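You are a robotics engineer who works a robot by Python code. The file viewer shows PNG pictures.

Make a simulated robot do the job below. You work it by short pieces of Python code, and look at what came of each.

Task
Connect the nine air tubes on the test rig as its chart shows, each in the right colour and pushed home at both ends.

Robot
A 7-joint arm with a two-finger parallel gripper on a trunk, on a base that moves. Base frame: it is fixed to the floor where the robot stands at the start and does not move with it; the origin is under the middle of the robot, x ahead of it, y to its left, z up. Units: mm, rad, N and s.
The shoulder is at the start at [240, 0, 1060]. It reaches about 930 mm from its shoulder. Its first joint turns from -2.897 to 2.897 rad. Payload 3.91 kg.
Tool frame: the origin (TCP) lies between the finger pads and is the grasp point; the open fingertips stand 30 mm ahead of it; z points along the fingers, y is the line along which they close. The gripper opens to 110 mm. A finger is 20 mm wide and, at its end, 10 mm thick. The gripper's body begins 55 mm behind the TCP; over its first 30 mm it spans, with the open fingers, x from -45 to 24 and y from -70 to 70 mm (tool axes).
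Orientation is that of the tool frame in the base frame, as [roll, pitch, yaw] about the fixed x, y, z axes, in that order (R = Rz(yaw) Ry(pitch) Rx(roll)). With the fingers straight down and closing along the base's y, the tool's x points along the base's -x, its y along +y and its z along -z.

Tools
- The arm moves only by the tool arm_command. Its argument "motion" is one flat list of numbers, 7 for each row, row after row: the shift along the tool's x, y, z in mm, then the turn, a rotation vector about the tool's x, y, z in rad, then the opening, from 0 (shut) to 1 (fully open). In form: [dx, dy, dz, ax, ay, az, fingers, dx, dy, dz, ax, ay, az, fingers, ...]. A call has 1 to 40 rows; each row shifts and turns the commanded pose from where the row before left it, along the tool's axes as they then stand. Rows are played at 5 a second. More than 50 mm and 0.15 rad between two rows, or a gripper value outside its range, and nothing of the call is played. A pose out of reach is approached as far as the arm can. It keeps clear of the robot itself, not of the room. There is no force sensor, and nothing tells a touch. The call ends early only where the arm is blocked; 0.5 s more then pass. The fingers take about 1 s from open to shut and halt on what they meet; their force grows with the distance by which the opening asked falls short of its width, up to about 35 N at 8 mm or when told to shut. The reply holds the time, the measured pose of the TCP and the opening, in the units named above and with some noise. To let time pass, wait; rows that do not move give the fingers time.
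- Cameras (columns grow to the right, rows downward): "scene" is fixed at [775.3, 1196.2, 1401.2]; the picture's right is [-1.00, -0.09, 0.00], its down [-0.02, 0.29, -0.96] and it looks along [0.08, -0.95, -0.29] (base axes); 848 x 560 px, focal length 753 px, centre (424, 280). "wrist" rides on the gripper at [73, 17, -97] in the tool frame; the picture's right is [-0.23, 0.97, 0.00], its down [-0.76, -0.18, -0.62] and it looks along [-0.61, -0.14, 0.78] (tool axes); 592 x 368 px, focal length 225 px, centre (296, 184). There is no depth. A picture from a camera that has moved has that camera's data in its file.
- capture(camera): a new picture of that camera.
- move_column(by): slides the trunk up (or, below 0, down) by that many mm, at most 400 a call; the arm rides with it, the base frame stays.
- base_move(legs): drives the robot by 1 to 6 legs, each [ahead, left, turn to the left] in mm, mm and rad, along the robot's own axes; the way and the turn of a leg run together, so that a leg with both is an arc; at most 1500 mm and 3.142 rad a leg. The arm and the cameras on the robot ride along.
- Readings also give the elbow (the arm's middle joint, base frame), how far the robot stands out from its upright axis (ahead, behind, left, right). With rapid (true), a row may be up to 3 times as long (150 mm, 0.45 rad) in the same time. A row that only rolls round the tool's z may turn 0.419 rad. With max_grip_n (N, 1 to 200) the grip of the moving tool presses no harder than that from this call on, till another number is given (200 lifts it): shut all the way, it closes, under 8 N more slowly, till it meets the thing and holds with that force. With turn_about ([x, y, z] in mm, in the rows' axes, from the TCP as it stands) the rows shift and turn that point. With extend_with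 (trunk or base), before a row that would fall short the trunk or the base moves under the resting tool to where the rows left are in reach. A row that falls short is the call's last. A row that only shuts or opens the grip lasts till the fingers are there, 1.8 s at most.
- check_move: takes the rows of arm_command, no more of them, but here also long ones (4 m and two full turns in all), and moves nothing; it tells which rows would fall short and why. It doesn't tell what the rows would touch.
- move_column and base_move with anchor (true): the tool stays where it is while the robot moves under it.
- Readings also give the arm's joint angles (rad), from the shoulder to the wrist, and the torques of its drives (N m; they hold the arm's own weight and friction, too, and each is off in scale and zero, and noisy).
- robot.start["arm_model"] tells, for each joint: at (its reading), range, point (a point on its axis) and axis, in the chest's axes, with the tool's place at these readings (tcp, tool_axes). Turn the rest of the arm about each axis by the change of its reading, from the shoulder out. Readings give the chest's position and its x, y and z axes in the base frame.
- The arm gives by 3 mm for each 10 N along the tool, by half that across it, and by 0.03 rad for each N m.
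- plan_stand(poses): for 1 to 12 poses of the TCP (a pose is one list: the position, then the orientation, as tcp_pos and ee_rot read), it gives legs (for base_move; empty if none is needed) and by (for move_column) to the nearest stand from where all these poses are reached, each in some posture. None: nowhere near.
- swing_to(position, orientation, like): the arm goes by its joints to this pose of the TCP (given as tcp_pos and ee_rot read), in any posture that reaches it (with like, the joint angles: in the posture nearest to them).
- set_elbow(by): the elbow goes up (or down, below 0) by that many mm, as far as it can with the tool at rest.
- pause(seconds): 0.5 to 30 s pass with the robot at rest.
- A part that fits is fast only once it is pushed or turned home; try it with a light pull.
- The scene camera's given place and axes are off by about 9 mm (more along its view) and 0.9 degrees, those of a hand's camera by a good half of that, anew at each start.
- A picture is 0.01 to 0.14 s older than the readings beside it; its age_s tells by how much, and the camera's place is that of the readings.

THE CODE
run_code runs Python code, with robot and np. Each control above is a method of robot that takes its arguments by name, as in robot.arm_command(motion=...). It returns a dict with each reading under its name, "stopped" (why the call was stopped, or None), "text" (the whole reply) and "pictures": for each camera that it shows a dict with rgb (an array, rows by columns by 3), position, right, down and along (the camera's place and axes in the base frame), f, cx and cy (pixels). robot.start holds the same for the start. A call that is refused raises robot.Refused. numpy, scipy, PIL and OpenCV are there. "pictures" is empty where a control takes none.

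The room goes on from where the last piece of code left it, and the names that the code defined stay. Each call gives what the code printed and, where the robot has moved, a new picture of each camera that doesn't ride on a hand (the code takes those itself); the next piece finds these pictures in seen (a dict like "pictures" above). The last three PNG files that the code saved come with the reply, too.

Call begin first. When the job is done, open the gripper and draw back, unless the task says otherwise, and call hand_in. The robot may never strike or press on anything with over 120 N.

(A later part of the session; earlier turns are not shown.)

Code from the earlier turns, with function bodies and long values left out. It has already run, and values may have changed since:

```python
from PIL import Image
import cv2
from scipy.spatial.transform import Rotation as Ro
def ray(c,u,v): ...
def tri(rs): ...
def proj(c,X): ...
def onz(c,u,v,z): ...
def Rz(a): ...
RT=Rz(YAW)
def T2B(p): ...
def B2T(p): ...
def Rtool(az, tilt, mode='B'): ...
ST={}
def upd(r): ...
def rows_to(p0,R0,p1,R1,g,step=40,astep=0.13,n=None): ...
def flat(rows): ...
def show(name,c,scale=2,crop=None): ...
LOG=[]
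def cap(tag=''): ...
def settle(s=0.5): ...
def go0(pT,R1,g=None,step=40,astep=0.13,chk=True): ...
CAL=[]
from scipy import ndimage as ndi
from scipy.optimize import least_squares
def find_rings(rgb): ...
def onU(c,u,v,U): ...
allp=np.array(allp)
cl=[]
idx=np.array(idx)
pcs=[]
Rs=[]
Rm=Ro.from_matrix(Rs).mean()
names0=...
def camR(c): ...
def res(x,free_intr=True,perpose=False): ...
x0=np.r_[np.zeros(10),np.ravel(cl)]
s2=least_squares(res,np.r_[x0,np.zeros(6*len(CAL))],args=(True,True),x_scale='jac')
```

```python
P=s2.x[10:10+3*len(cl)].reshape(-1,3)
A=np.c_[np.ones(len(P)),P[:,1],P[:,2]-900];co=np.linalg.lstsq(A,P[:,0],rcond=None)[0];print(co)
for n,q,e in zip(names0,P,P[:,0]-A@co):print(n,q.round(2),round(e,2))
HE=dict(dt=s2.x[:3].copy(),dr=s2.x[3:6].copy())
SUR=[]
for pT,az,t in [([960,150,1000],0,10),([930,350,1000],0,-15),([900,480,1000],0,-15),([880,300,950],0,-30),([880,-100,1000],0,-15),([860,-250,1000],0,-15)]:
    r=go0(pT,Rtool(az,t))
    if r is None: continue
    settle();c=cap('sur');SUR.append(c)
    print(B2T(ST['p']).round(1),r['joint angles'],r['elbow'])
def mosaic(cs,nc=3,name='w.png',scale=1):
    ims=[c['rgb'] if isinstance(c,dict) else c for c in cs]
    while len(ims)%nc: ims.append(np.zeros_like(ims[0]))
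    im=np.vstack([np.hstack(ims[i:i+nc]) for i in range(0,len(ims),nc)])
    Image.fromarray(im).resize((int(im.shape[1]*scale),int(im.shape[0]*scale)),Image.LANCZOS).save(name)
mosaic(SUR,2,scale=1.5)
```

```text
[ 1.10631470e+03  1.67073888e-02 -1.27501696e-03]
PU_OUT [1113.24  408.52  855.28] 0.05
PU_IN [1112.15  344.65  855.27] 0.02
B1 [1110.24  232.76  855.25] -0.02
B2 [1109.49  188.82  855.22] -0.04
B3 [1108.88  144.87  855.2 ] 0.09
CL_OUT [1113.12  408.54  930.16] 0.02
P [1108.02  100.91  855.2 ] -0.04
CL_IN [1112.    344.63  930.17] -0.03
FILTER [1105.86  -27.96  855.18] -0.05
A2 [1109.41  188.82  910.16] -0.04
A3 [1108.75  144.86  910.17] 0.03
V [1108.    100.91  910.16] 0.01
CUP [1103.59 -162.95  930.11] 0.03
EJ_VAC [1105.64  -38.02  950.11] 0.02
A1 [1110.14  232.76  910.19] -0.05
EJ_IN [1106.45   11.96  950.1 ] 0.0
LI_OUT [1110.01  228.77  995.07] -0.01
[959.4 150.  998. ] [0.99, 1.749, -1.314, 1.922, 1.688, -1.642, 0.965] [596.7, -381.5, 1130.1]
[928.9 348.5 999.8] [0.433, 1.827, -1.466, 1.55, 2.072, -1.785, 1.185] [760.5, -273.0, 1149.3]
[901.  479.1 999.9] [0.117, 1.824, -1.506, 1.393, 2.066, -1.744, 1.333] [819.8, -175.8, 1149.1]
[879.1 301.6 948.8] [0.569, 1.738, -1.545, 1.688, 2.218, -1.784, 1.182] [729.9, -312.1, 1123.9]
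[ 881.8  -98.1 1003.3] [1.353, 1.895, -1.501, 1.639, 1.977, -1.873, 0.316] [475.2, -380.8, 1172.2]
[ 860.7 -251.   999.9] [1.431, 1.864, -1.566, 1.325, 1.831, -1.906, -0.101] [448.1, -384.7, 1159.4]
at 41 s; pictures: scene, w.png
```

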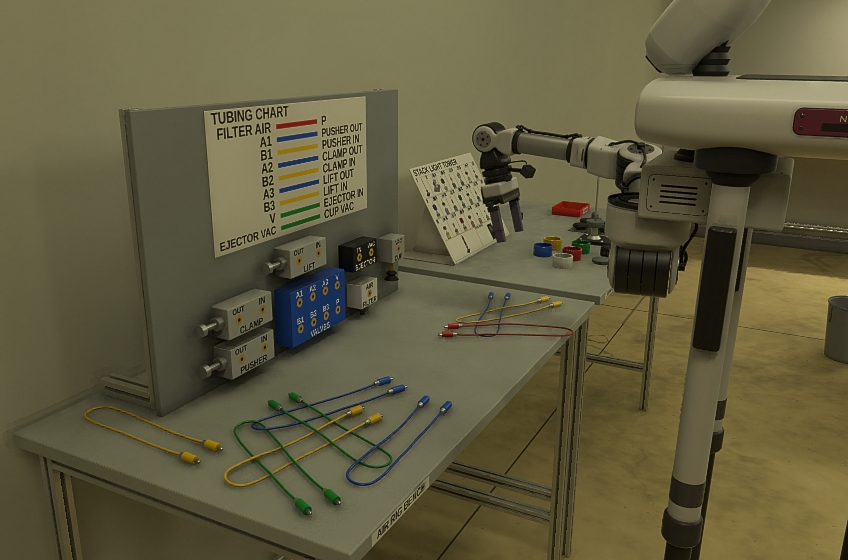

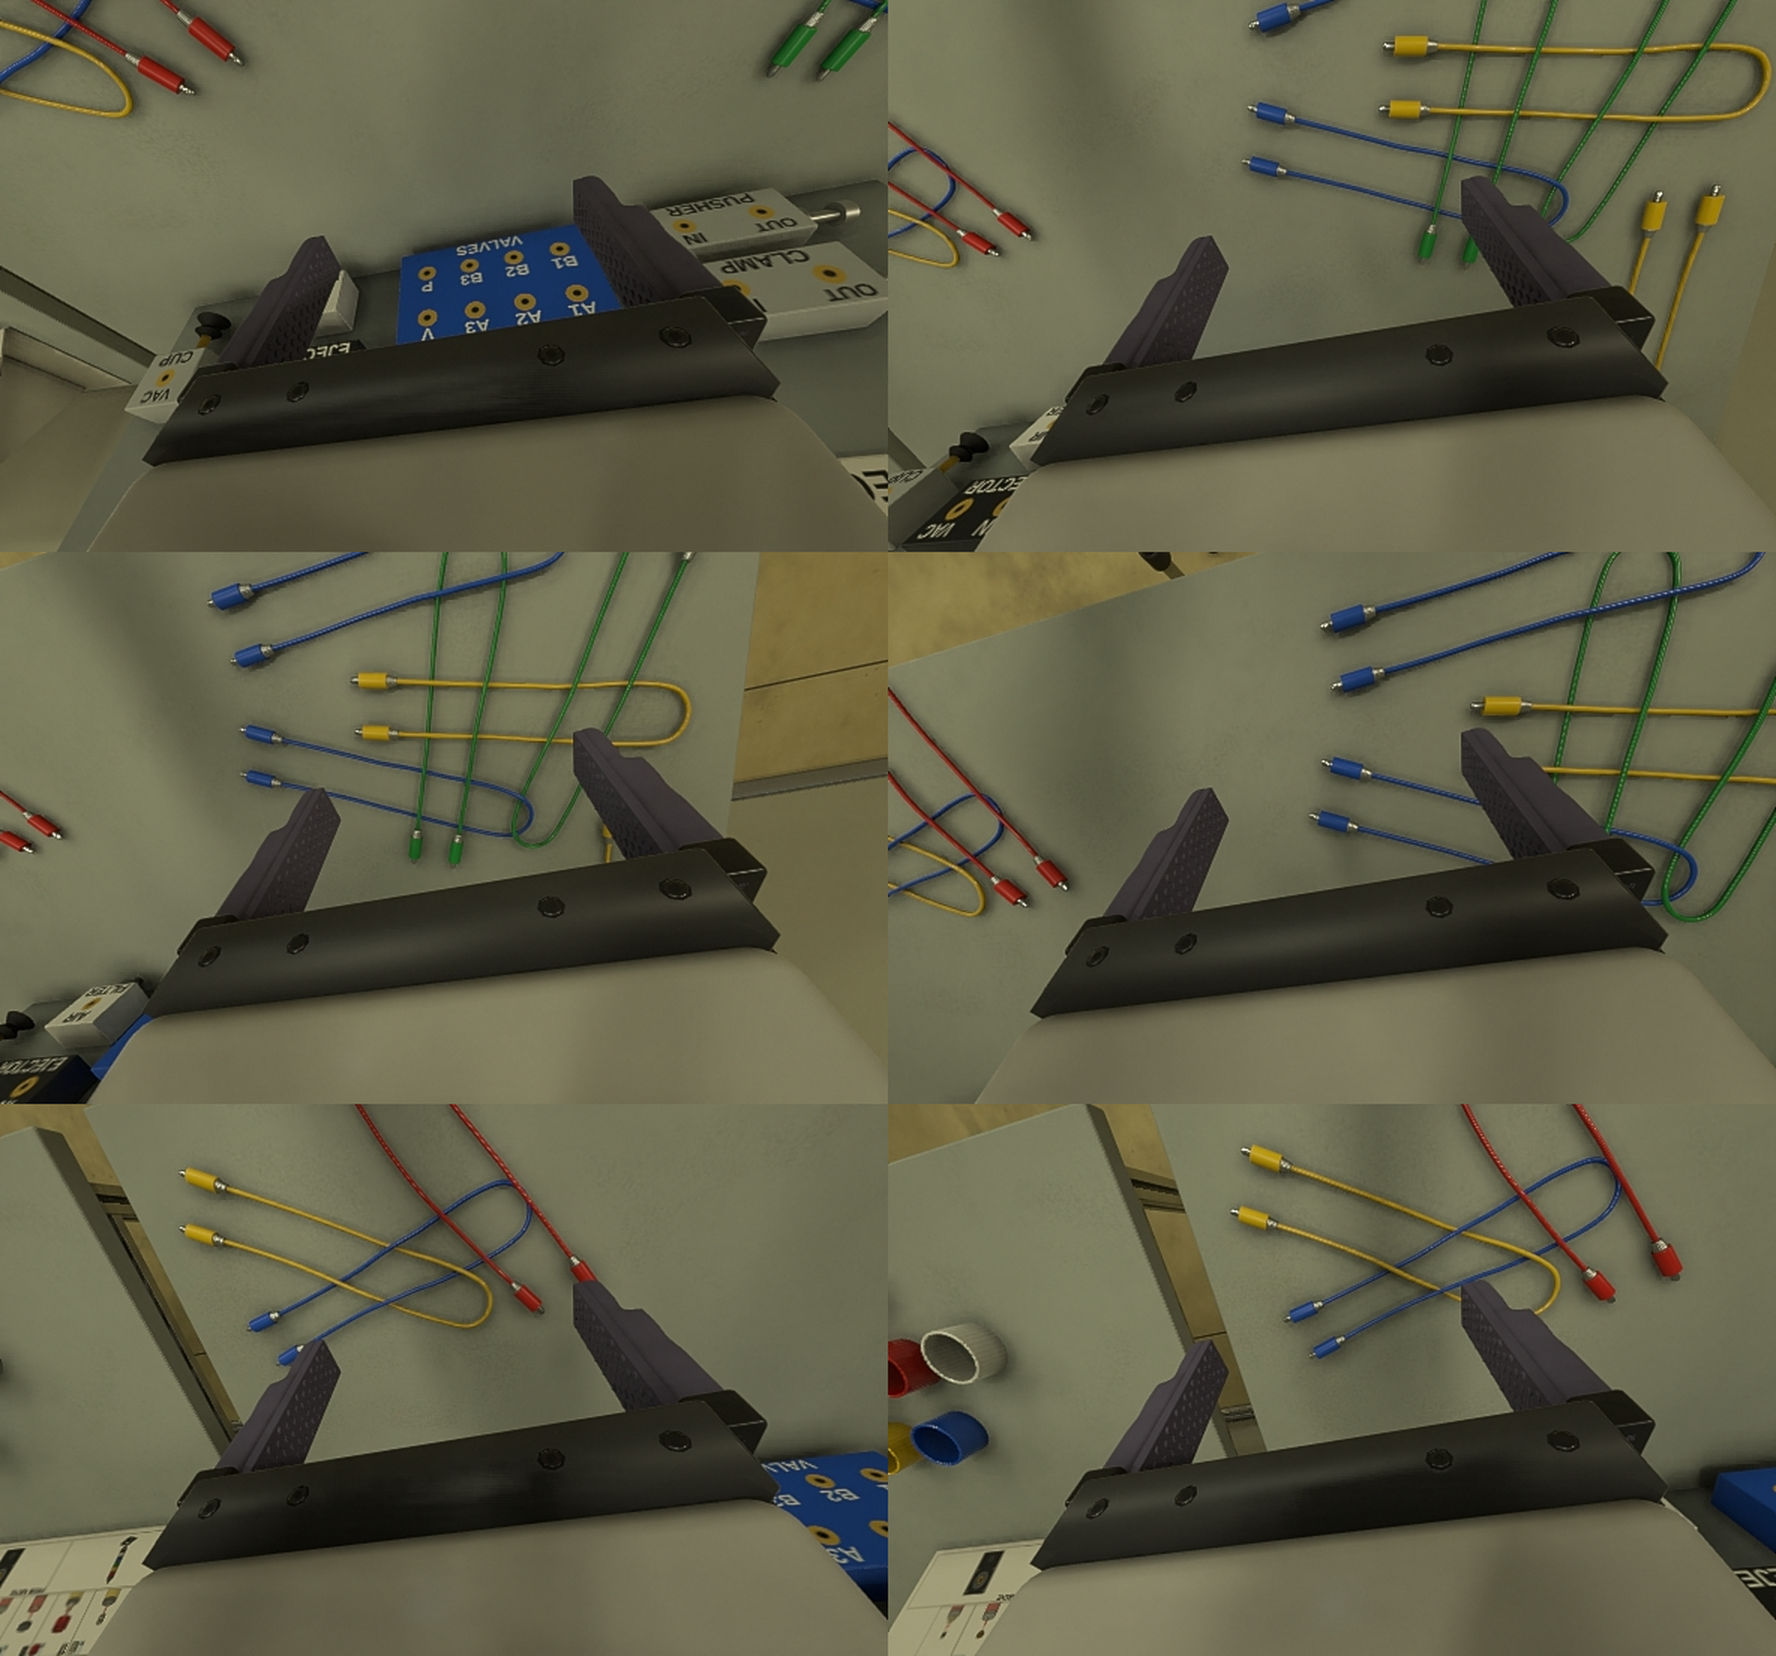

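```python
PB={n:T2B(q) for n,q in zip(names0,P)}
YAW=-0.389-0.0167;RT=Rz(YAW)
PORT={n:B2T(q) for n,q in PB.items()}
PORT['LI_IN']=PORT['LI_OUT']+[0,-64,0]
for n,q in PORT.items():print(n,q.round(2))
def fix(c):
    Rc=camR(c);pc=c['position']+Rc@HE['dt'];Rc=Rc@Ro.from_rotvec(HE['dr']).as_matrix()
    return dict(c,position=pc,right=Rc[:,0],down=Rc[:,1],along=Rc[:,2],f=224.7)
def cmask(rgb,col):
    hsv=cv2.cvtColor(rgb,cv2.COLOR_RGB2HSV).astype(int);h,s,v=hsv[...,0],hsv[...,1],hsv[...,2]
    if col=='y':return (h>=17)&(h<=30)&(s>170)&(v>50)
    if col=='r':return ((h<=8)|(h>=172))&(s>140)&(v>35)
    if col=='g':return (h>=48)&(h<=80)&(s>130)&(v>20)
    if col=='b':return (h>=98)&(h<=125)&(s>110)&(v>25)
def blobs(rgb,col,k=7):
    m=cmask(rgb,col);m=cv2.morphologyEx(m.astype(np.uint8),cv2.MORPH_OPEN,cv2.getStructuringElement(cv2.MORPH_ELLIPSE,(k,k)))
    lab,n=ndi.label(m);return [(np.array(ndi.center_of_mass(lab==i+1))[::-1]+0.5,(lab==i+1).sum()) for i in range(n)]
for col in 'ybrg':
    obs=[]
    for i,c in enumerate(SUR):
        f=fix(c)
        for uv,a in blobs(c['rgb'],col):
            if a<900: obs.append((ray(f,*uv),B2T(onz(f,*uv,800))))
    used=set()
    for i,(r0,q) in enumerate(obs):
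        if i in used: continue
        g=[j for j in range(len(obs)) if np.linalg.norm(obs[j][1]-q)<22];used|=set(g)
        if len(g)>1:
            x,e=tri([obs[j][0] for j in g]);print(col,B2T(x).round(1),np.round(e,1))
        else: print(col,'single',q.round())
```

```text
PU_OUT [1106.27  427.05  855.28]
PU_IN [1106.24  363.17  855.27]
B1 [1106.19  251.27  855.25]
B2 [1106.18  207.32  855.22]
B3 [1106.31  163.37  855.2 ]
CL_OUT [1106.15  427.07  930.16]
P [1106.18  119.4   855.2 ]
CL_IN [1106.09  363.15  930.17]
FILTER [1106.17   -9.49  855.18]
A2 [1106.11  207.32  910.16]
A3 [1106.18  163.35  910.17]
V [1106.16  119.39  910.16]
CUP [1106.15 -144.5   930.11]
EJ_VAC [1106.12  -19.55  950.11]
A1 [1106.1   251.27  910.19]
EJ_IN [1106.1    30.44  950.1 ]
LI_OUT [1106.03  247.27  995.07]
LI_IN [1106.03  183.27  995.07]
y [829.  430.8 813.6] [0.6 0.  0.6]
y [870.9 421.3 812.4] [0.4 0.4]
y single [1008.  675.  800.]
y single [1004.  630.  800.]
y [ 748.7 -281.6  810.3] [0.7 0.7]
y [ 787.  -304.4  810. ] [0.5 0.5]
y single [ 944. -835.  800.]
b single [976. 473. 800.]
b single [ 876. -143.  800.]
b single [782. 369. 800.]
b [788.6 333.7 815.3] [0.3 0.  0.3]
b [850.  313.  813.4] [0.3 0.2 0.5]
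b [889.1 294.6 813.2] [0.1 0.2 0.3]
b [746.1 334.6 814.5] [0.1 0.1]
b single [1207.  -60.  800.]
b single [1292. -188.  800.]
b [ 873.6 -282.9  810.1] [0.1 0.1]
b [ 910.9 -267.5  814.3] [0.2 0.2]
r [889.8  24.6 809.2] [0.6 0.8 1.1 0.8 1.9 2.6]
r [900.4 -24.8 810.2] [1.2 0.8 0.7 1.3 0.9 2.2]
r single [ 850. -743.  800.]
g [991.4 426.7 807.7] [2.9 0.9 2.6]
g [1005.1  466.6  807.8] [3.5 1.9 1.6]
at 41 s; pictures: none, as the robot has not moved
```

```python
CU=[]
for pT,az,t in [([870,300,880],0,0),([870,300,870],0,-20),([880,290,865],-30,10),([870,270,870],-70,0),([860,300,860],40,10)]:
    r=go0(pT,Rtool(az,t))
    if r is None: continue
    settle();c=cap('cu');CU.append(c)
    print(B2T(ST['p']).round(1),r['joint angles'],r['elbow'])
mosaic([c['rgb'][:260,100:500] for c in CU],2,scale=2.2)
```

```text
[869.9 300.6 880.5] [0.716, 1.817, -1.641, 2.084, 1.752, -1.395, 1.365] [685.5, -337.1, 1144.3]
[870.5 298.4 869.6] [0.646, 1.723, -1.672, 1.85, 2.019, -1.562, 1.182] [711.6, -329.5, 1107.4]
[881.2 290.5 866. ] [0.698, 1.876, -1.709, 2.145, 1.592, -1.36, 1.991] [689.5, -327.3, 1158.4]
[871.  270.6 868.8] [0.796, 1.838, -1.672, 2.121, 1.751, -1.354, 2.531] [660.9, -348.7, 1146.1]
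[858.6 298.6 858.6] [0.815, 1.759, -1.642, 2.238, 1.553, -1.267, 0.754] [656.7, -356.5, 1120.1]
at 54 s; pictures: scene, w.png
```

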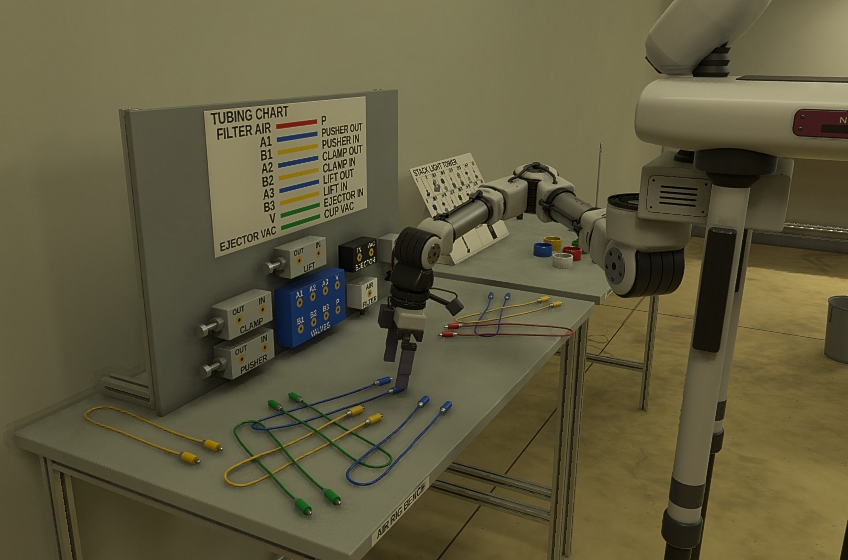

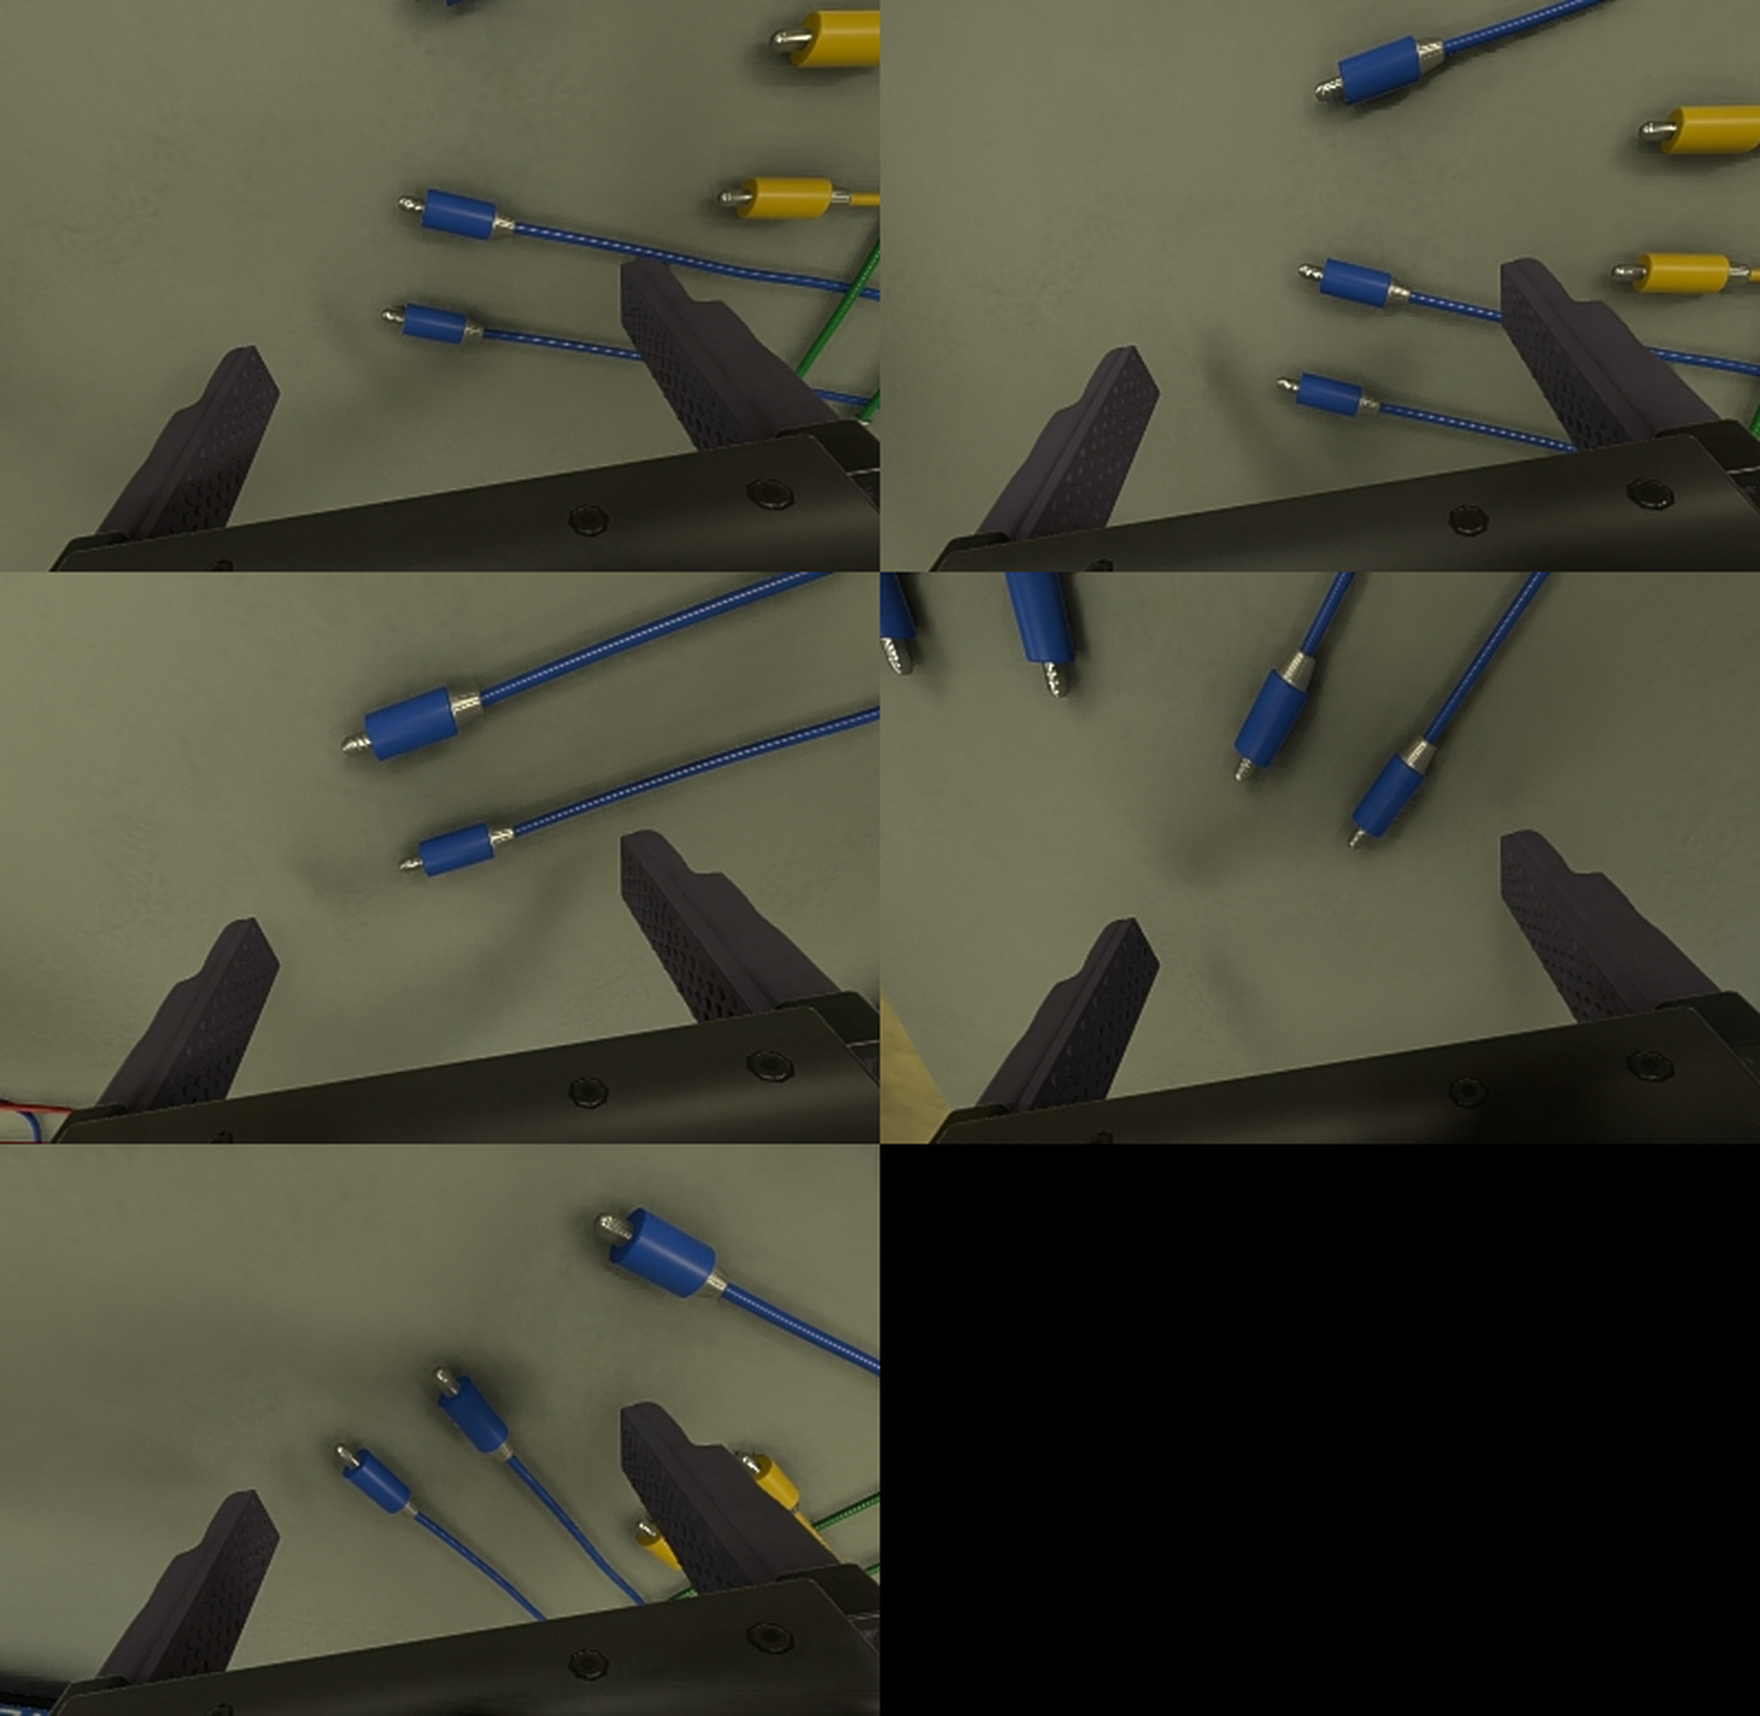

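```python
def score(rgb,col):
    a=rgb.astype(float);R,G,B=a[...,0],a[...,1],a[...,2];s=a.sum(2)+25
    if col=='b': return (B-R*0.8)/s
    if col=='r': return (R-G)/s
    if col=='g': return (G-R*1.04)/s
    if col=='y': return ((R+G)*0.36-B)/s
def lin_score(rgb,col):
    a=rgb.astype(float);R,G,B=a[...,0],a[...,1],a[...,2]
    if col=='b': return B-R*0.8
    if col=='r': return R-G
    if col=='g': return G-R*1.04
    if col=='y': return (R+G)*0.36-B
def circ(C,a,r,n=48):
    e1=np.cross(a,[0.01,0.02,1]);e1/=np.linalg.norm(e1);e2=np.cross(a,e1);t=np.linspace(0,2*np.pi,n,endpoint=False)
    return C+r*(np.outer(np.cos(t),e1)+np.outer(np.sin(t),e2))
def sil(c,C,a,r,L):
    uv=proj(c,np.vstack([circ(C+a*L/2,a,r),circ(C-a*L/2,a,r)]))
    from scipy.spatial import ConvexHull
    return ConvexHull(uv)
def sdist(h,pts): return (pts@h.equations[:,:2].T+h.equations[:,2]).max(1)
def edgepts(c,col,uv0,rad=45,up=4):
    H,Wd=c['rgb'].shape[:2]
    x0,y0=int(max(0,uv0[0]-rad)),int(max(0,uv0[1]-rad));x1,y1=int(min(Wd,uv0[0]+rad)),int(min(H,uv0[1]+rad))
    sub=c['rgb'][y0:y1,x0:x1];sc=lin_score(sub,col)
    m=cmask(sub,col)
    lab,n=ndi.label(cv2.morphologyEx(m.astype(np.uint8),cv2.MORPH_OPEN,np.ones((3,3),np.uint8)))
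    if n==0:return np.zeros((0,2))
    d=ndi.distance_transform_edt(lab==0,return_indices=True)[1];iy,ix=int(np.clip(uv0[1]-y0,0,y1-y0-1)),int(np.clip(uv0[0]-x0,0,x1-x0-1))
    k=lab[d[0][iy,ix],d[1][iy,ix]];m=ndi.binary_fill_holes(lab==k)
    inner=ndi.binary_erosion(m,iterations=1)
    if inner.sum()<5:return np.zeros((0,2))
    outer=~ndi.binary_dilation(m,iterations=2)
    w=ndi.gaussian_filter(inner*1.,1.5)+1e-9;lin=ndi.gaussian_filter(sc*inner,1.5)/w
    w=ndi.gaussian_filter(outer*1.,1.5)+1e-9;lo=ndi.gaussian_filter(sc*outer,1.5)/w
    al=(sc-lo)/np.maximum(lin-lo,3);al[ndi.binary_erosion(m,iterations=2)]=1;al[outer]=0
    big=cv2.resize(al,None,fx=up,fy=up,interpolation=cv2.INTER_LINEAR)
    cs,_=cv2.findContours((big>0.5).astype(np.uint8),cv2.RETR_EXTERNAL,cv2.CHAIN_APPROX_NONE)
    q=max(cs,key=len)[:,0,:].astype(float)
    ctr=q.mean(0);dv=q-ctr;q=q+0.45*dv/np.linalg.norm(dv,axis=1,keepdims=True)
    q=(q+0.5)/up+[x0,y0]
    q=q[(q[:,0]>x0+1)&(q[:,0]<x1-1)&(q[:,1]>y0+1)&(q[:,1]<y1-1)]
    return q[::3]
def axv(az,el): 
    a=np.radians(az)+YAW;e=np.radians(el);return np.array([np.cos(a)*np.cos(e),np.sin(a)*np.cos(e),np.sin(e)])
FC=[fix(c) for c in CU]
for g0 in ([850,313,812,-70,0],[889,295,812,-70,0]):
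    E=[edgepts(f,'b',proj(f,T2B(g0[:3]))) for f in FC]
    def rr(x):
        o=[]
        for i,(f,e) in enumerate(zip(FC,E)):
            d=x[7+2*i:9+2*i]
            o+= [sdist(sil(f,T2B(x[:3]),axv(x[3],x[4]),x[5],x[6]),e+d),d*0.5]
        return np.concatenate(o)
    s_=least_squares(rr,np.r_[g0,7,24,np.zeros(10)],loss='soft_l1',f_scale=0.3)
    s_=least_squares(rr,s_.x,loss='cauchy',f_scale=0.3)
    print(s_.x.round(2),np.median(np.abs(s_.fun)))
def topview(cs,z,U0=640,U1=1160,V0=-420,V1=760,sc=1.5):
    U,V=np.mgrid[U1:U0:-1/sc,V1:V0:-1/sc];X=np.stack([U,V,0*U+z],-1)@RT.T
    out=np.zeros(U.shape+(3,),np.uint8);best=np.full(U.shape,1e9)
    for c in cs:
        uv=proj(c,X).astype(np.float32)-0.5;dep=(X-c['position'])@c['along']
        ok=(dep>20)&(uv[...,0]>0)&(uv[...,0]<c['rgb'].shape[1]-1)&(uv[...,1]>0)&(uv[...,1]<c['rgb'].shape[0]-1)
        if c['rgb'].shape[0]==368: ok&=cv2.remap(FREE.astype(np.uint8),uv[...,0],uv[...,1],cv2.INTER_NEAREST)>0
        im=cv2.remap(c['rgb'],uv[...,0],uv[...,1],cv2.INTER_CUBIC)
        d=np.linalg.norm(X-c['position'],axis=-1);cost=d*d/(c['position'][2]-z)
        u=ok&(cost<best);out[u]=im[u];best[u]=cost[u]
    for v in range(int(np.ceil(V0/100))*100,int(V1),100):
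        x=int((V1-v)*sc);cv2.line(out,(x,0),(x,12),(255,255,255),1);cv2.putText(out,str(v),(x+2,24),0,0.45,(255,255,255),1)
    for u in range(int(np.ceil(U0/50))*50,int(U1),50):
        y=int((U1-u)*sc);cv2.line(out,(0,y),(12,y),(255,255,255),1);cv2.putText(out,str(u),(14,y+4),0,0.45,(255,255,255),1)
    return out
FREE=np.ones((368,592),np.uint8)
cv2.fillPoly(FREE,[np.array([(50,368),(90,305),(125,243),(180,180),(205,153),(218,152),(232,178),(207,228),(405,200),(378,150),(378,114),(400,113),(435,133),(495,187),(516,210),(525,260),(592,350),(592,368)],np.int32)],0)
Image.fromarray(topview([fix(c) for c in SUR],805)).save('top.png')
```

```text
[ 8.4922e+02  3.1465e+02  8.0864e+02 -1.1616e+02  1.8000e-01  6.1300e+00
  2.3180e+01  2.3700e+00 -1.3100e+00  3.3700e+00 -8.0000e-02  2.3200e+00
  1.9000e-01 -2.0000e-02  1.7000e-01  4.0600e+00  1.0300e+00] 0.1320850550111743
[ 8.8811e+02  2.9747e+02  8.1280e+02 -1.1561e+02 -3.0000e-01  5.9600e+00
  2.2590e+01  3.2700e+00  4.0000e-02  4.1100e+00 -1.4000e-01  2.9700e+00
  1.8200e+00 -1.7000e-01  2.8000e-01  5.2600e+00  3.9700e+00] 0.11393050020333817
at 54 s; pictures: top.png
```

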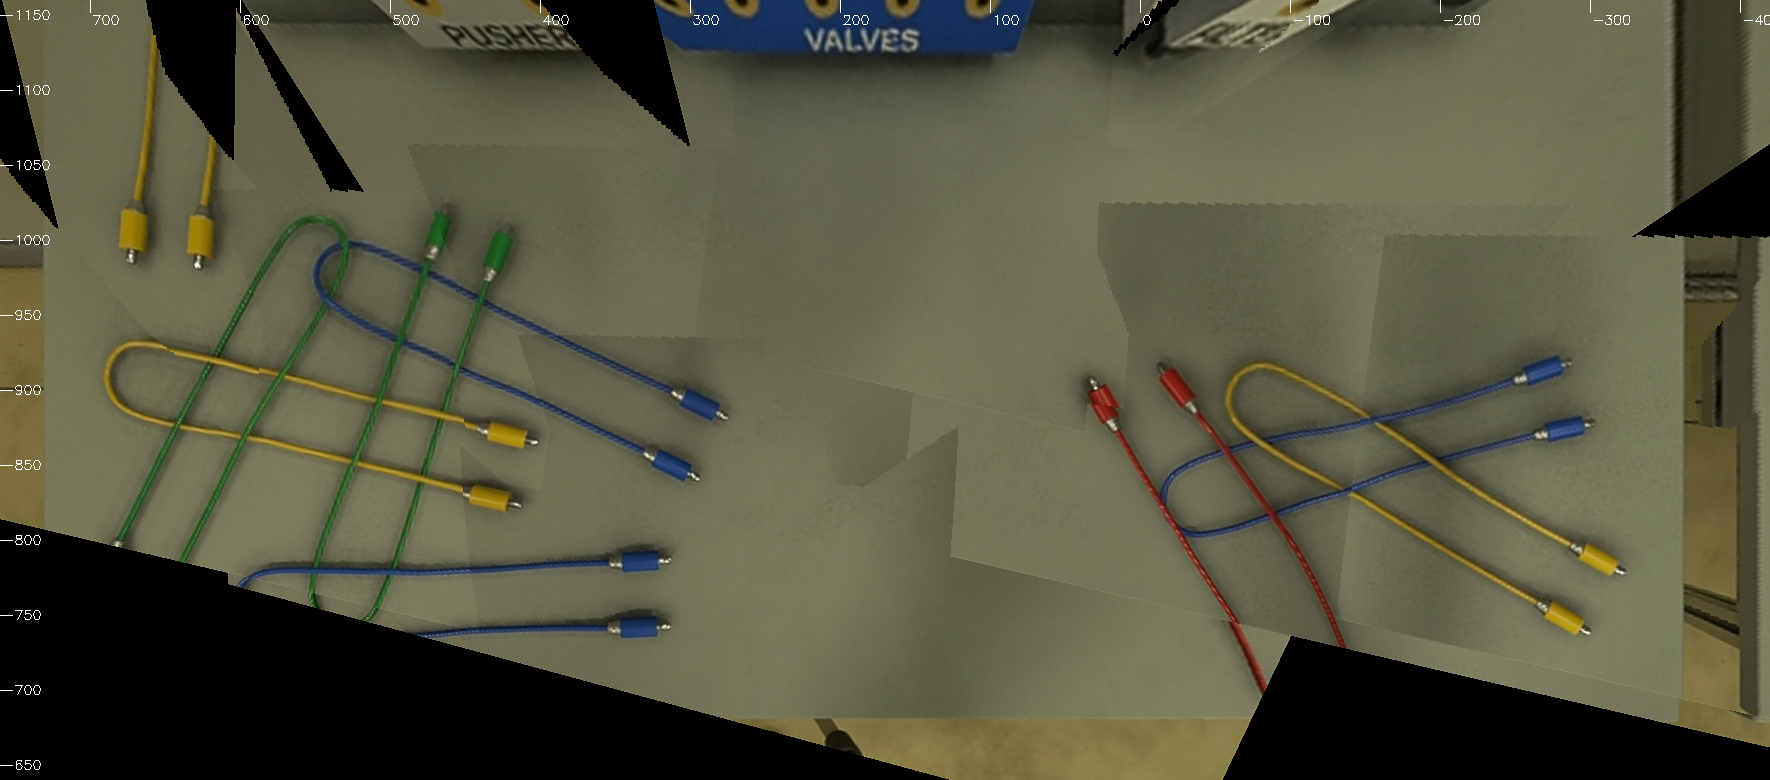

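```python
def roll(R,deg): return R@Ro.from_euler('z',deg,degrees=True).as_matrix()
go0([900,250,980],Rtool(0,30))
CAL2=[]
for pT,az,t,ro in [([1010,200,960],0,50,70),([1010,200,960],0,50,0),([1010,170,960],0,55,-60),([1010,200,960],0,60,-120),([1030,200,960],0,65,-180),([1040,300,950],0,60,-180),([1010,100,980],20,60,-150),([1010,230,940],-25,55,-90),([990,200,980],0,45,0)]:
    r=go0(pT,roll(Rtool(az,t),ro))
    if r is None: continue
    settle();c=cap('cal');CAL2.append(c)
    print(B2T(ST['p']).round(1),r['joint angles'],r['elbow'])
mosaic(CAL2,3)
```

```text
[1010.2  199.4  959.4] [1.014, 1.536, -1.47, 2.215, 0.789, -1.374, 2.485] [593.3, -390.3, 1056.0]
[1010.   201.4  961.1] [1.012, 1.885, -1.656, 2.222, 0.857, -1.119, 1.522] [590.0, -374.6, 1176.8]
[1010.8  169.4  958.5] [1.108, 1.89, -1.686, 2.26, 0.73, -1.045, 0.515] [557.7, -381.0, 1172.0]
[1009.2  200.5  961.4] [1.023, 1.883, -1.717, 2.29, 0.597, -1.136, -0.405] [586.5, -374.2, 1170.1]
[1030.5  201.3  961.1] [0.988, 1.895, -1.782, 2.248, 0.45, -1.112, -1.36] [599.0, -368.6, 1168.7]
[1039.3  300.6  950.2] [0.696, 1.873, -1.773, 2.117, 0.627, -1.253, -1.374] [687.5, -328.2, 1162.4]
[1011.5   98.8  978.8] [1.424, 1.866, -1.679, 2.196, 0.869, -0.452, -1.576] [452.4, -386.0, 1165.3]
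[1009.3  228.7  941.2] [0.702, 1.216, -1.386, 2.131, 0.323, -1.96, -0.152] [683.8, -326.6, 944.9]
STOPPED: stopped in row 11: the arm was blocked; the commanded pose is now the measured one
[994.9 205.6 977. ] [0.698, 0.969, -0.988, 2.206, 0.443, -1.969, 0.483] [666.3, -298.6, 874.5]
at 80 s; pictures: scene, w.png
```

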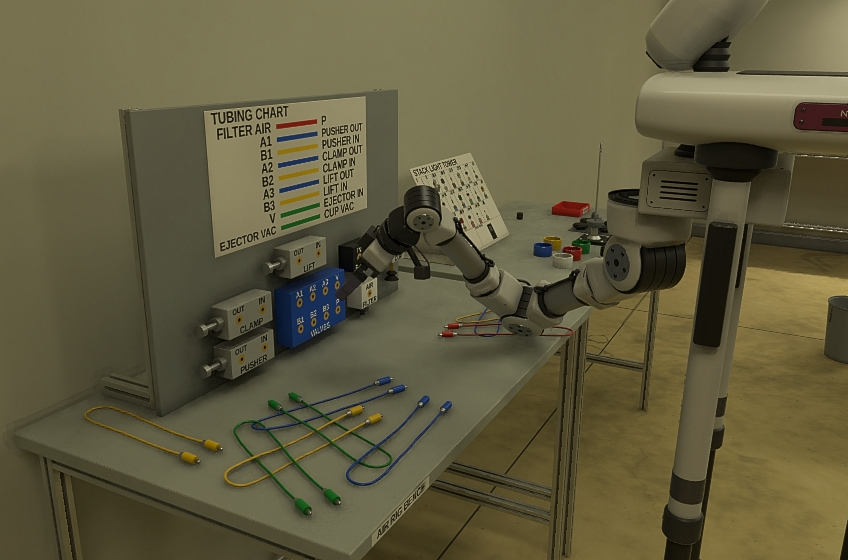

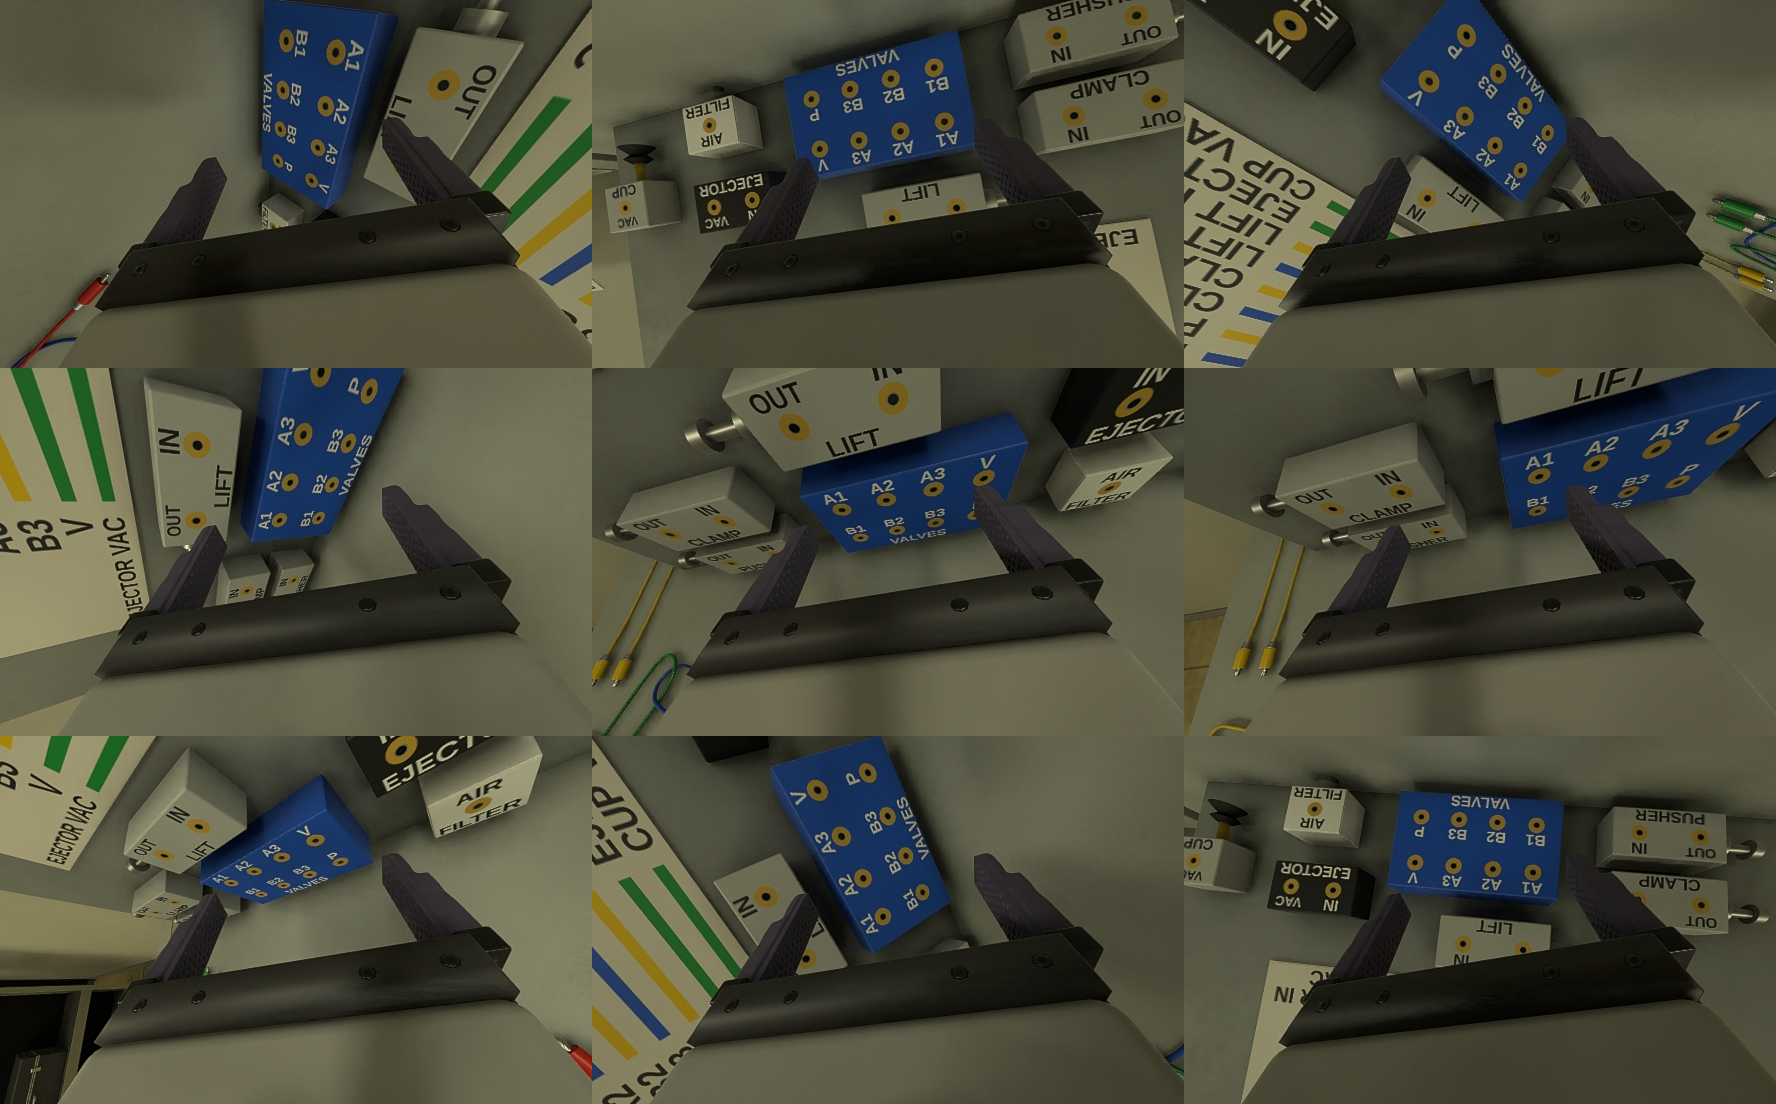

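```python
print(ST['r']['joint torques'])
r=upd(robot.set_elbow(by=120));print(r['text'])
r=upd(robot.set_elbow(by=150));print(r['text'])
```

```text
[0.0, 14.66, 6.68, 2.98, -0.31, 0.59, 0.0]
t: 81.7
tcp_pos: [995.3, -203.9, 976.8]
ee_rot: [-2.78, 0.727, 3.115]
opening: 109.8
joint angles: [0.88, 1.33, -1.265, 2.204, 0.747, -1.749, 0.826]
joint torques: [-0.58, 13.97, 8.88, 0.75, -0.53, 0.42, -0.06]
elbow: [632.7, -368.9, 983.0]
trunk travel left (down, up): [-577.0, 105.0]
robot x, y, heading: [275.1, 51.4, -0.393]
stands out: [798.0, 340.0, 340.0, 340.0]
chest position: [404.2, -3.2, 1060.2]
chest axes: [[0.9262, -0.3771, 0.0002], [0.3771, 0.9262, 0.0001], [-0.0002, 0.0, 1.0]]
t: 83.0
tcp_pos: [995.6, -203.7, 976.6]
ee_rot: [-2.782, 0.727, 3.115]
opening: 109.8
joint angles: [0.965, 1.778, -1.499, 2.204, 0.988, -1.398, 1.115]
joint torques: [0.48, 12.55, 9.51, -1.9, -0.6, 0.07, -0.07]
elbow: [608.0, -376.4, 1135.7]
trunk travel left (down, up): [-577.0, 105.0]
robot x, y, heading: [275.1, 51.4, -0.393]
stands out: [798.0, 340.0, 340.0, 340.0]
chest position: [404.9, -3.9, 1059.0]
chest axes: [[0.9262, -0.3771, -0.0002], [0.3771, 0.9262, 0.0001], [0.0002, -0.0001, 1.0]]
at 83 s; pictures: scene
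```

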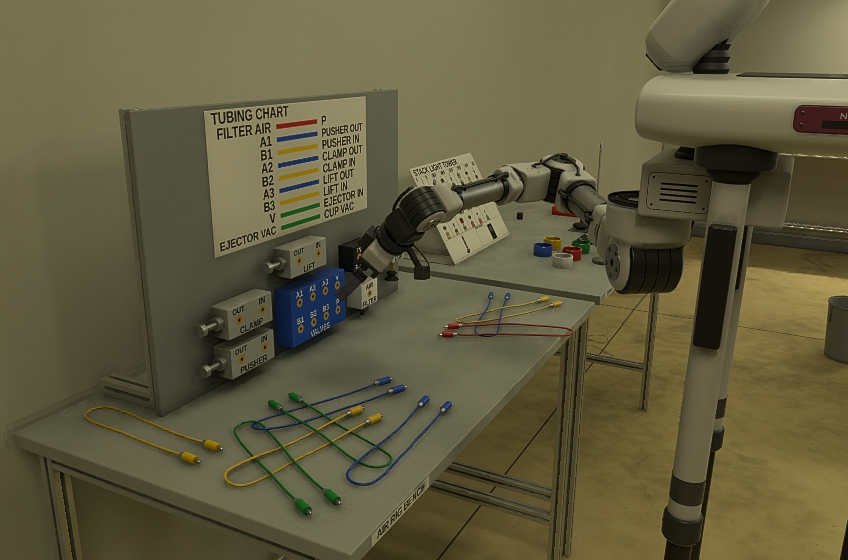

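```python
r=upd(robot.move_column(by=90));print(r['text'])
PN=list(PORT.keys())
# exact layout relative to P
LAY={'PU_OUT':(308,0),'PU_IN':(244,0),'B1':(132,0),'B2':(88,0),'B3':(44,0),'P':(0,0),'CL_OUT':(308,75),'CL_IN':(244,75),'FILTER':(-129,0),'A1':(132,55),'A2':(88,55),'A3':(44,55),'V':(0,55),'CUP':(-264,75),'EJ_VAC':(-139,95),'EJ_IN':(-89,95),'LI_OUT':(128,140),'LI_IN':(64,140)}
def match(c,tol=6):
    f=fix(c);rg=find_rings(c['rgb']);out={}
    if len(rg)==0:return out
    for n in PN:
        X=T2B(PORT[n])
        if (X-f['position'])@f['along']<20:continue
        uv=proj(f,X);d=np.linalg.norm(rg[:,:2]-uv,axis=1)
        if d.min()<tol: out[n]=rg[d.argmin(),:2]
    return out
ALLC=CAL+CAL2
for c in ALLC: c['m']=match(c,9)
print([len(c['m']) for c in ALLC])
def res2(x):
    dt=x[:3];dR=Ro.from_rotvec(x[3:6]).as_matrix();f=224.6+x[6];o=x[7:10];ya=x[10];out=[]
    for i,c in enumerate(ALLC):
        Rc=camR(c);pc=c['position']+Rc@dt;Rc=Rc@dR;e=x[11+6*i:][:6]
        pc=pc+e[:3];Rc=Rc@Ro.from_rotvec(e[3:]).as_matrix();out+=[e[:3]/0.5,e[3:]/0.001]
        Pp=np.array([T2B(o+Rz(ya)@[0,*LAY[n]]) for n in c['m']]);q=(Pp-pc)@Rc
        out.append(((q[:,:2]/q[:,2:]*f+[296,184]-np.array(list(c['m'].values())))/0.05).ravel())
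    return np.concatenate(out)
s3=least_squares(res2,np.r_[HE['dt'],HE['dr'],0,PORT['P'],0,np.zeros(6*len(ALLC))],x_scale='jac',loss='soft_l1',f_scale=2)
np.set_printoptions(suppress=True,linewidth=150)
print(s3.x[:11].round(4),np.sqrt(np.mean(s3.fun**2)));print(np.sqrt(np.diag(np.linalg.inv(s3.jac.T@s3.jac)))[:11].round(4))
print(s3.x[11:].reshape(-1,6).round(4))
```

```text
t: 84.6
tcp_pos: [995.0, -205.3, 1065.7]
ee_rot: [-2.78, 0.725, 3.117]
opening: 109.8
joint angles: [0.965, 1.784, -1.503, 2.204, 0.988, -1.393, 1.117]
joint torques: [0.42, 13.44, 9.66, -1.39, -0.54, 0.11, -0.09]
elbow: [607.6, -376.6, 1226.6]
trunk travel left (down, up): [-667.0, 15.0]
robot x, y, heading: [275.1, 51.4, -0.393]
stands out: [799.0, 340.0, 340.0, 340.0]
chest position: [404.1, -2.7, 1149.8]
chest axes: [[0.9262, -0.3771, -0.0002], [0.3771, 0.9262, 0.0], [0.0002, -0.0001, 1.0]]
[13, 12, 13, 9, 9, 10, 14, 3, 7, 5, 8, 16, 10, 11, 7, 7, 6, 9, 16]
[   0.437     3.238    -7.7161    0.0054   -0.0123    0.0055   -0.2135 1106.3716  119.8929  857.8814   -0.0011] 0.5802157991725407
[0.1709 0.4172 0.6617 0.0003 0.0004 0.0003 0.1307 0.5948 0.1667 0.4932 0.0004]
[[ 0.1151 -0.3051 -0.6133 -0.0003 -0.0008  0.0006]
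 [ 0.6631  0.3196  1.0533 -0.001  -0.0011  0.0022]
 [ 0.1114 -0.423   0.106  -0.001   0.0017  0.0006]
 [ 0.3527  0.5989  0.1087 -0.0002  0.0006 -0.0012]
 [ 0.164  -0.1514 -1.3636  0.0004  0.0004  0.001 ]
 [-0.1653 -0.6525 -0.5017  0.0012 -0.0009  0.0008]
 [-0.0449  0.0376 -0.1117  0.0003  0.0001 -0.0011]
 [-0.5161  0.0803 -0.1359  0.      0.0002 -0.0008]
 [-0.1047 -0.9224 -0.1261 -0.      0.001   0.0007]
 [-1.1194  0.5733  0.6132 -0.0001 -0.     -0.0005]
 [-0.13    0.4501  0.5094  0.0005  0.0004 -0.0002]
 [ 0.3193  0.4901  1.7877 -0.0007 -0.0003  0.0009]
 [ 0.3607 -0.5795 -0.3243  0.0004 -0.0009 -0.0001]
 [-0.0457 -0.2517  0.5364  0.0001  0.0001 -0.0005]
 [-0.2198 -0.3944 -0.6421 -0.0008  0.0001 -0.0003]
 [ 0.3482  0.7097  0.1604  0.0004 -0.0006 -0.0003]
 [-0.1821 -0.067  -1.0911  0.0006  0.0013 -0.0008]
 [ 0.3989 -0.3133 -0.0697 -0.0003 -0.0001  0.0001]
 [-0.6252  0.9058  0.417   0.0006 -0.0009 -0.0006]]
at 85 s; pictures: scene
```

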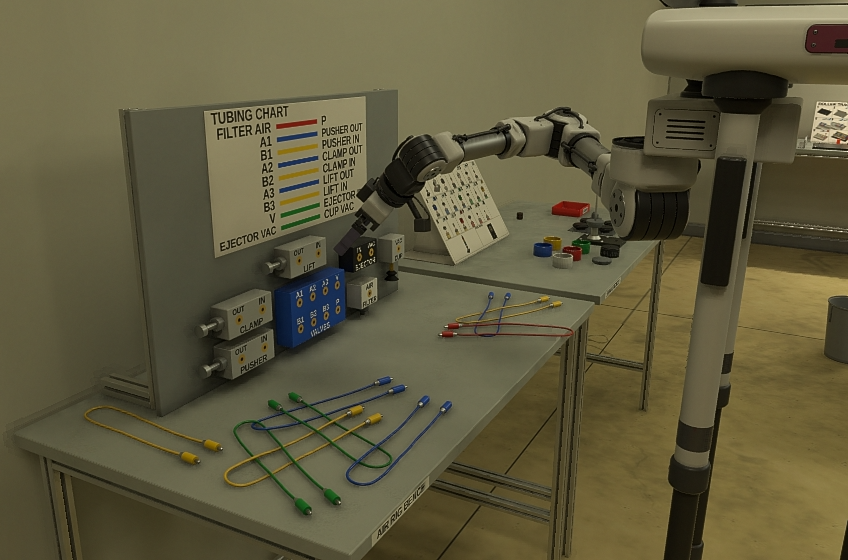

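```python
HE=dict(dt=s3.x[:3].copy(),dr=s3.x[3:6].copy())
_P=T2B(s3.x[7:10]);YAW=YAW+s3.x[10];RT=Rz(YAW);P0=B2T(_P)
PORT={n:P0+[0,*LAY[n]] for n in LAY};print(YAW,P0)
def fix(c):
    Rc=camR(c);pc=c['position']+Rc@HE['dt'];Rc=Rc@Ro.from_rotvec(HE['dr']).as_matrix()
    return dict(c,position=pc,right=Rc[:,0],down=Rc[:,1],along=Rc[:,2],f=224.6)
# nominal camera-in-tool from all logged pictures
pcs=[];Rs=[]
for c in LOG:
    Rt=Ro.from_euler('xyz',c['rd']['ee_rot']).as_matrix();pcs.append(Rt.T@(c['position']-c['rd']['tcp_pos']));Rs.append(Rt.T@camR(c))
PCN=np.mean(pcs,0);RCN=Ro.from_matrix(Rs).mean().as_matrix();print(PCN,np.std(pcs,0),len(pcs));print(RCN)
PCT=PCN+RCN@HE['dt'];RCT=RCN@Ro.from_rotvec(HE['dr']).as_matrix();print(PCT)
def toolcam(rgb=None): return dict(position=PCT,right=RCT[:,0],down=RCT[:,1],along=RCT[:,2],f=224.6,cx=296.,cy=184.,rgb=rgb)
FC=[fix(c) for c in CU]
for g0 in ([850,313,812,-116,0],[889,295,812,-116,0]):
    E=[edgepts(f,'b',proj(f,T2B(g0[:3]))) for f in FC]
    def rr(x):
        o=[]
        for i,(f,e) in enumerate(zip(FC,E)):
            d=x[7+2*i:9+2*i]
            o+= [sdist(sil(f,T2B(x[:3]),axv(x[3],x[4]),x[5],x[6]),e+d),d*0.25]
        return np.concatenate(o)
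    s_=least_squares(rr,np.r_[g0,6,23,np.zeros(10)],loss='soft_l1',f_scale=0.5)
    print(s_.x.round(2),np.median(np.abs(s_.fun)))
im=cv2.resize(CU[2]['rgb'][90:240,150:480],None,fx=5,fy=5,interpolation=cv2.INTER_CUBIC);im=np.clip(im*1.8,0,255).astype(np.uint8)
for y in (-55,55):
    q=proj(toolcam(),[[10,y,0],[10,y,30],[-10,y,30],[-10,y,0]])
    cv2.polylines(im,[((q-[150,90])*5).astype(np.int32)],True,(255,0,0),1)
Image.fromarray(im).save('w.png')
```

```text
-0.4067568452892808 [1106.24429115  121.06204931  857.88139649]
[ 72.64199609  17.44365472 -98.37393315] [1.02001137 1.00804504 0.97280336] 30
[[-0.22732119 -0.76155372 -0.60692752]
 [ 0.9738198  -0.1775938  -0.14189941]
 [ 0.00027746 -0.62329478  0.78198692]]
[  74.75986407   18.38909976 -106.42592668]
[ 847.85  315.14  818.69 -116.5     1.26    5.82   21.92    0.28   -1.78    0.88   -3.66   -1.47    1.86   -4.81   -0.19    3.56    3.7 ] 0.14951903421518864
[ 886.04  298.38  820.86 -116.08    0.55    5.72   21.62    1.26   -0.17    1.61   -2.48    0.27    3.17   -3.32    0.02    3.88    5.59] 0.12728792802385414
at 85 s; pictures: w.png
```

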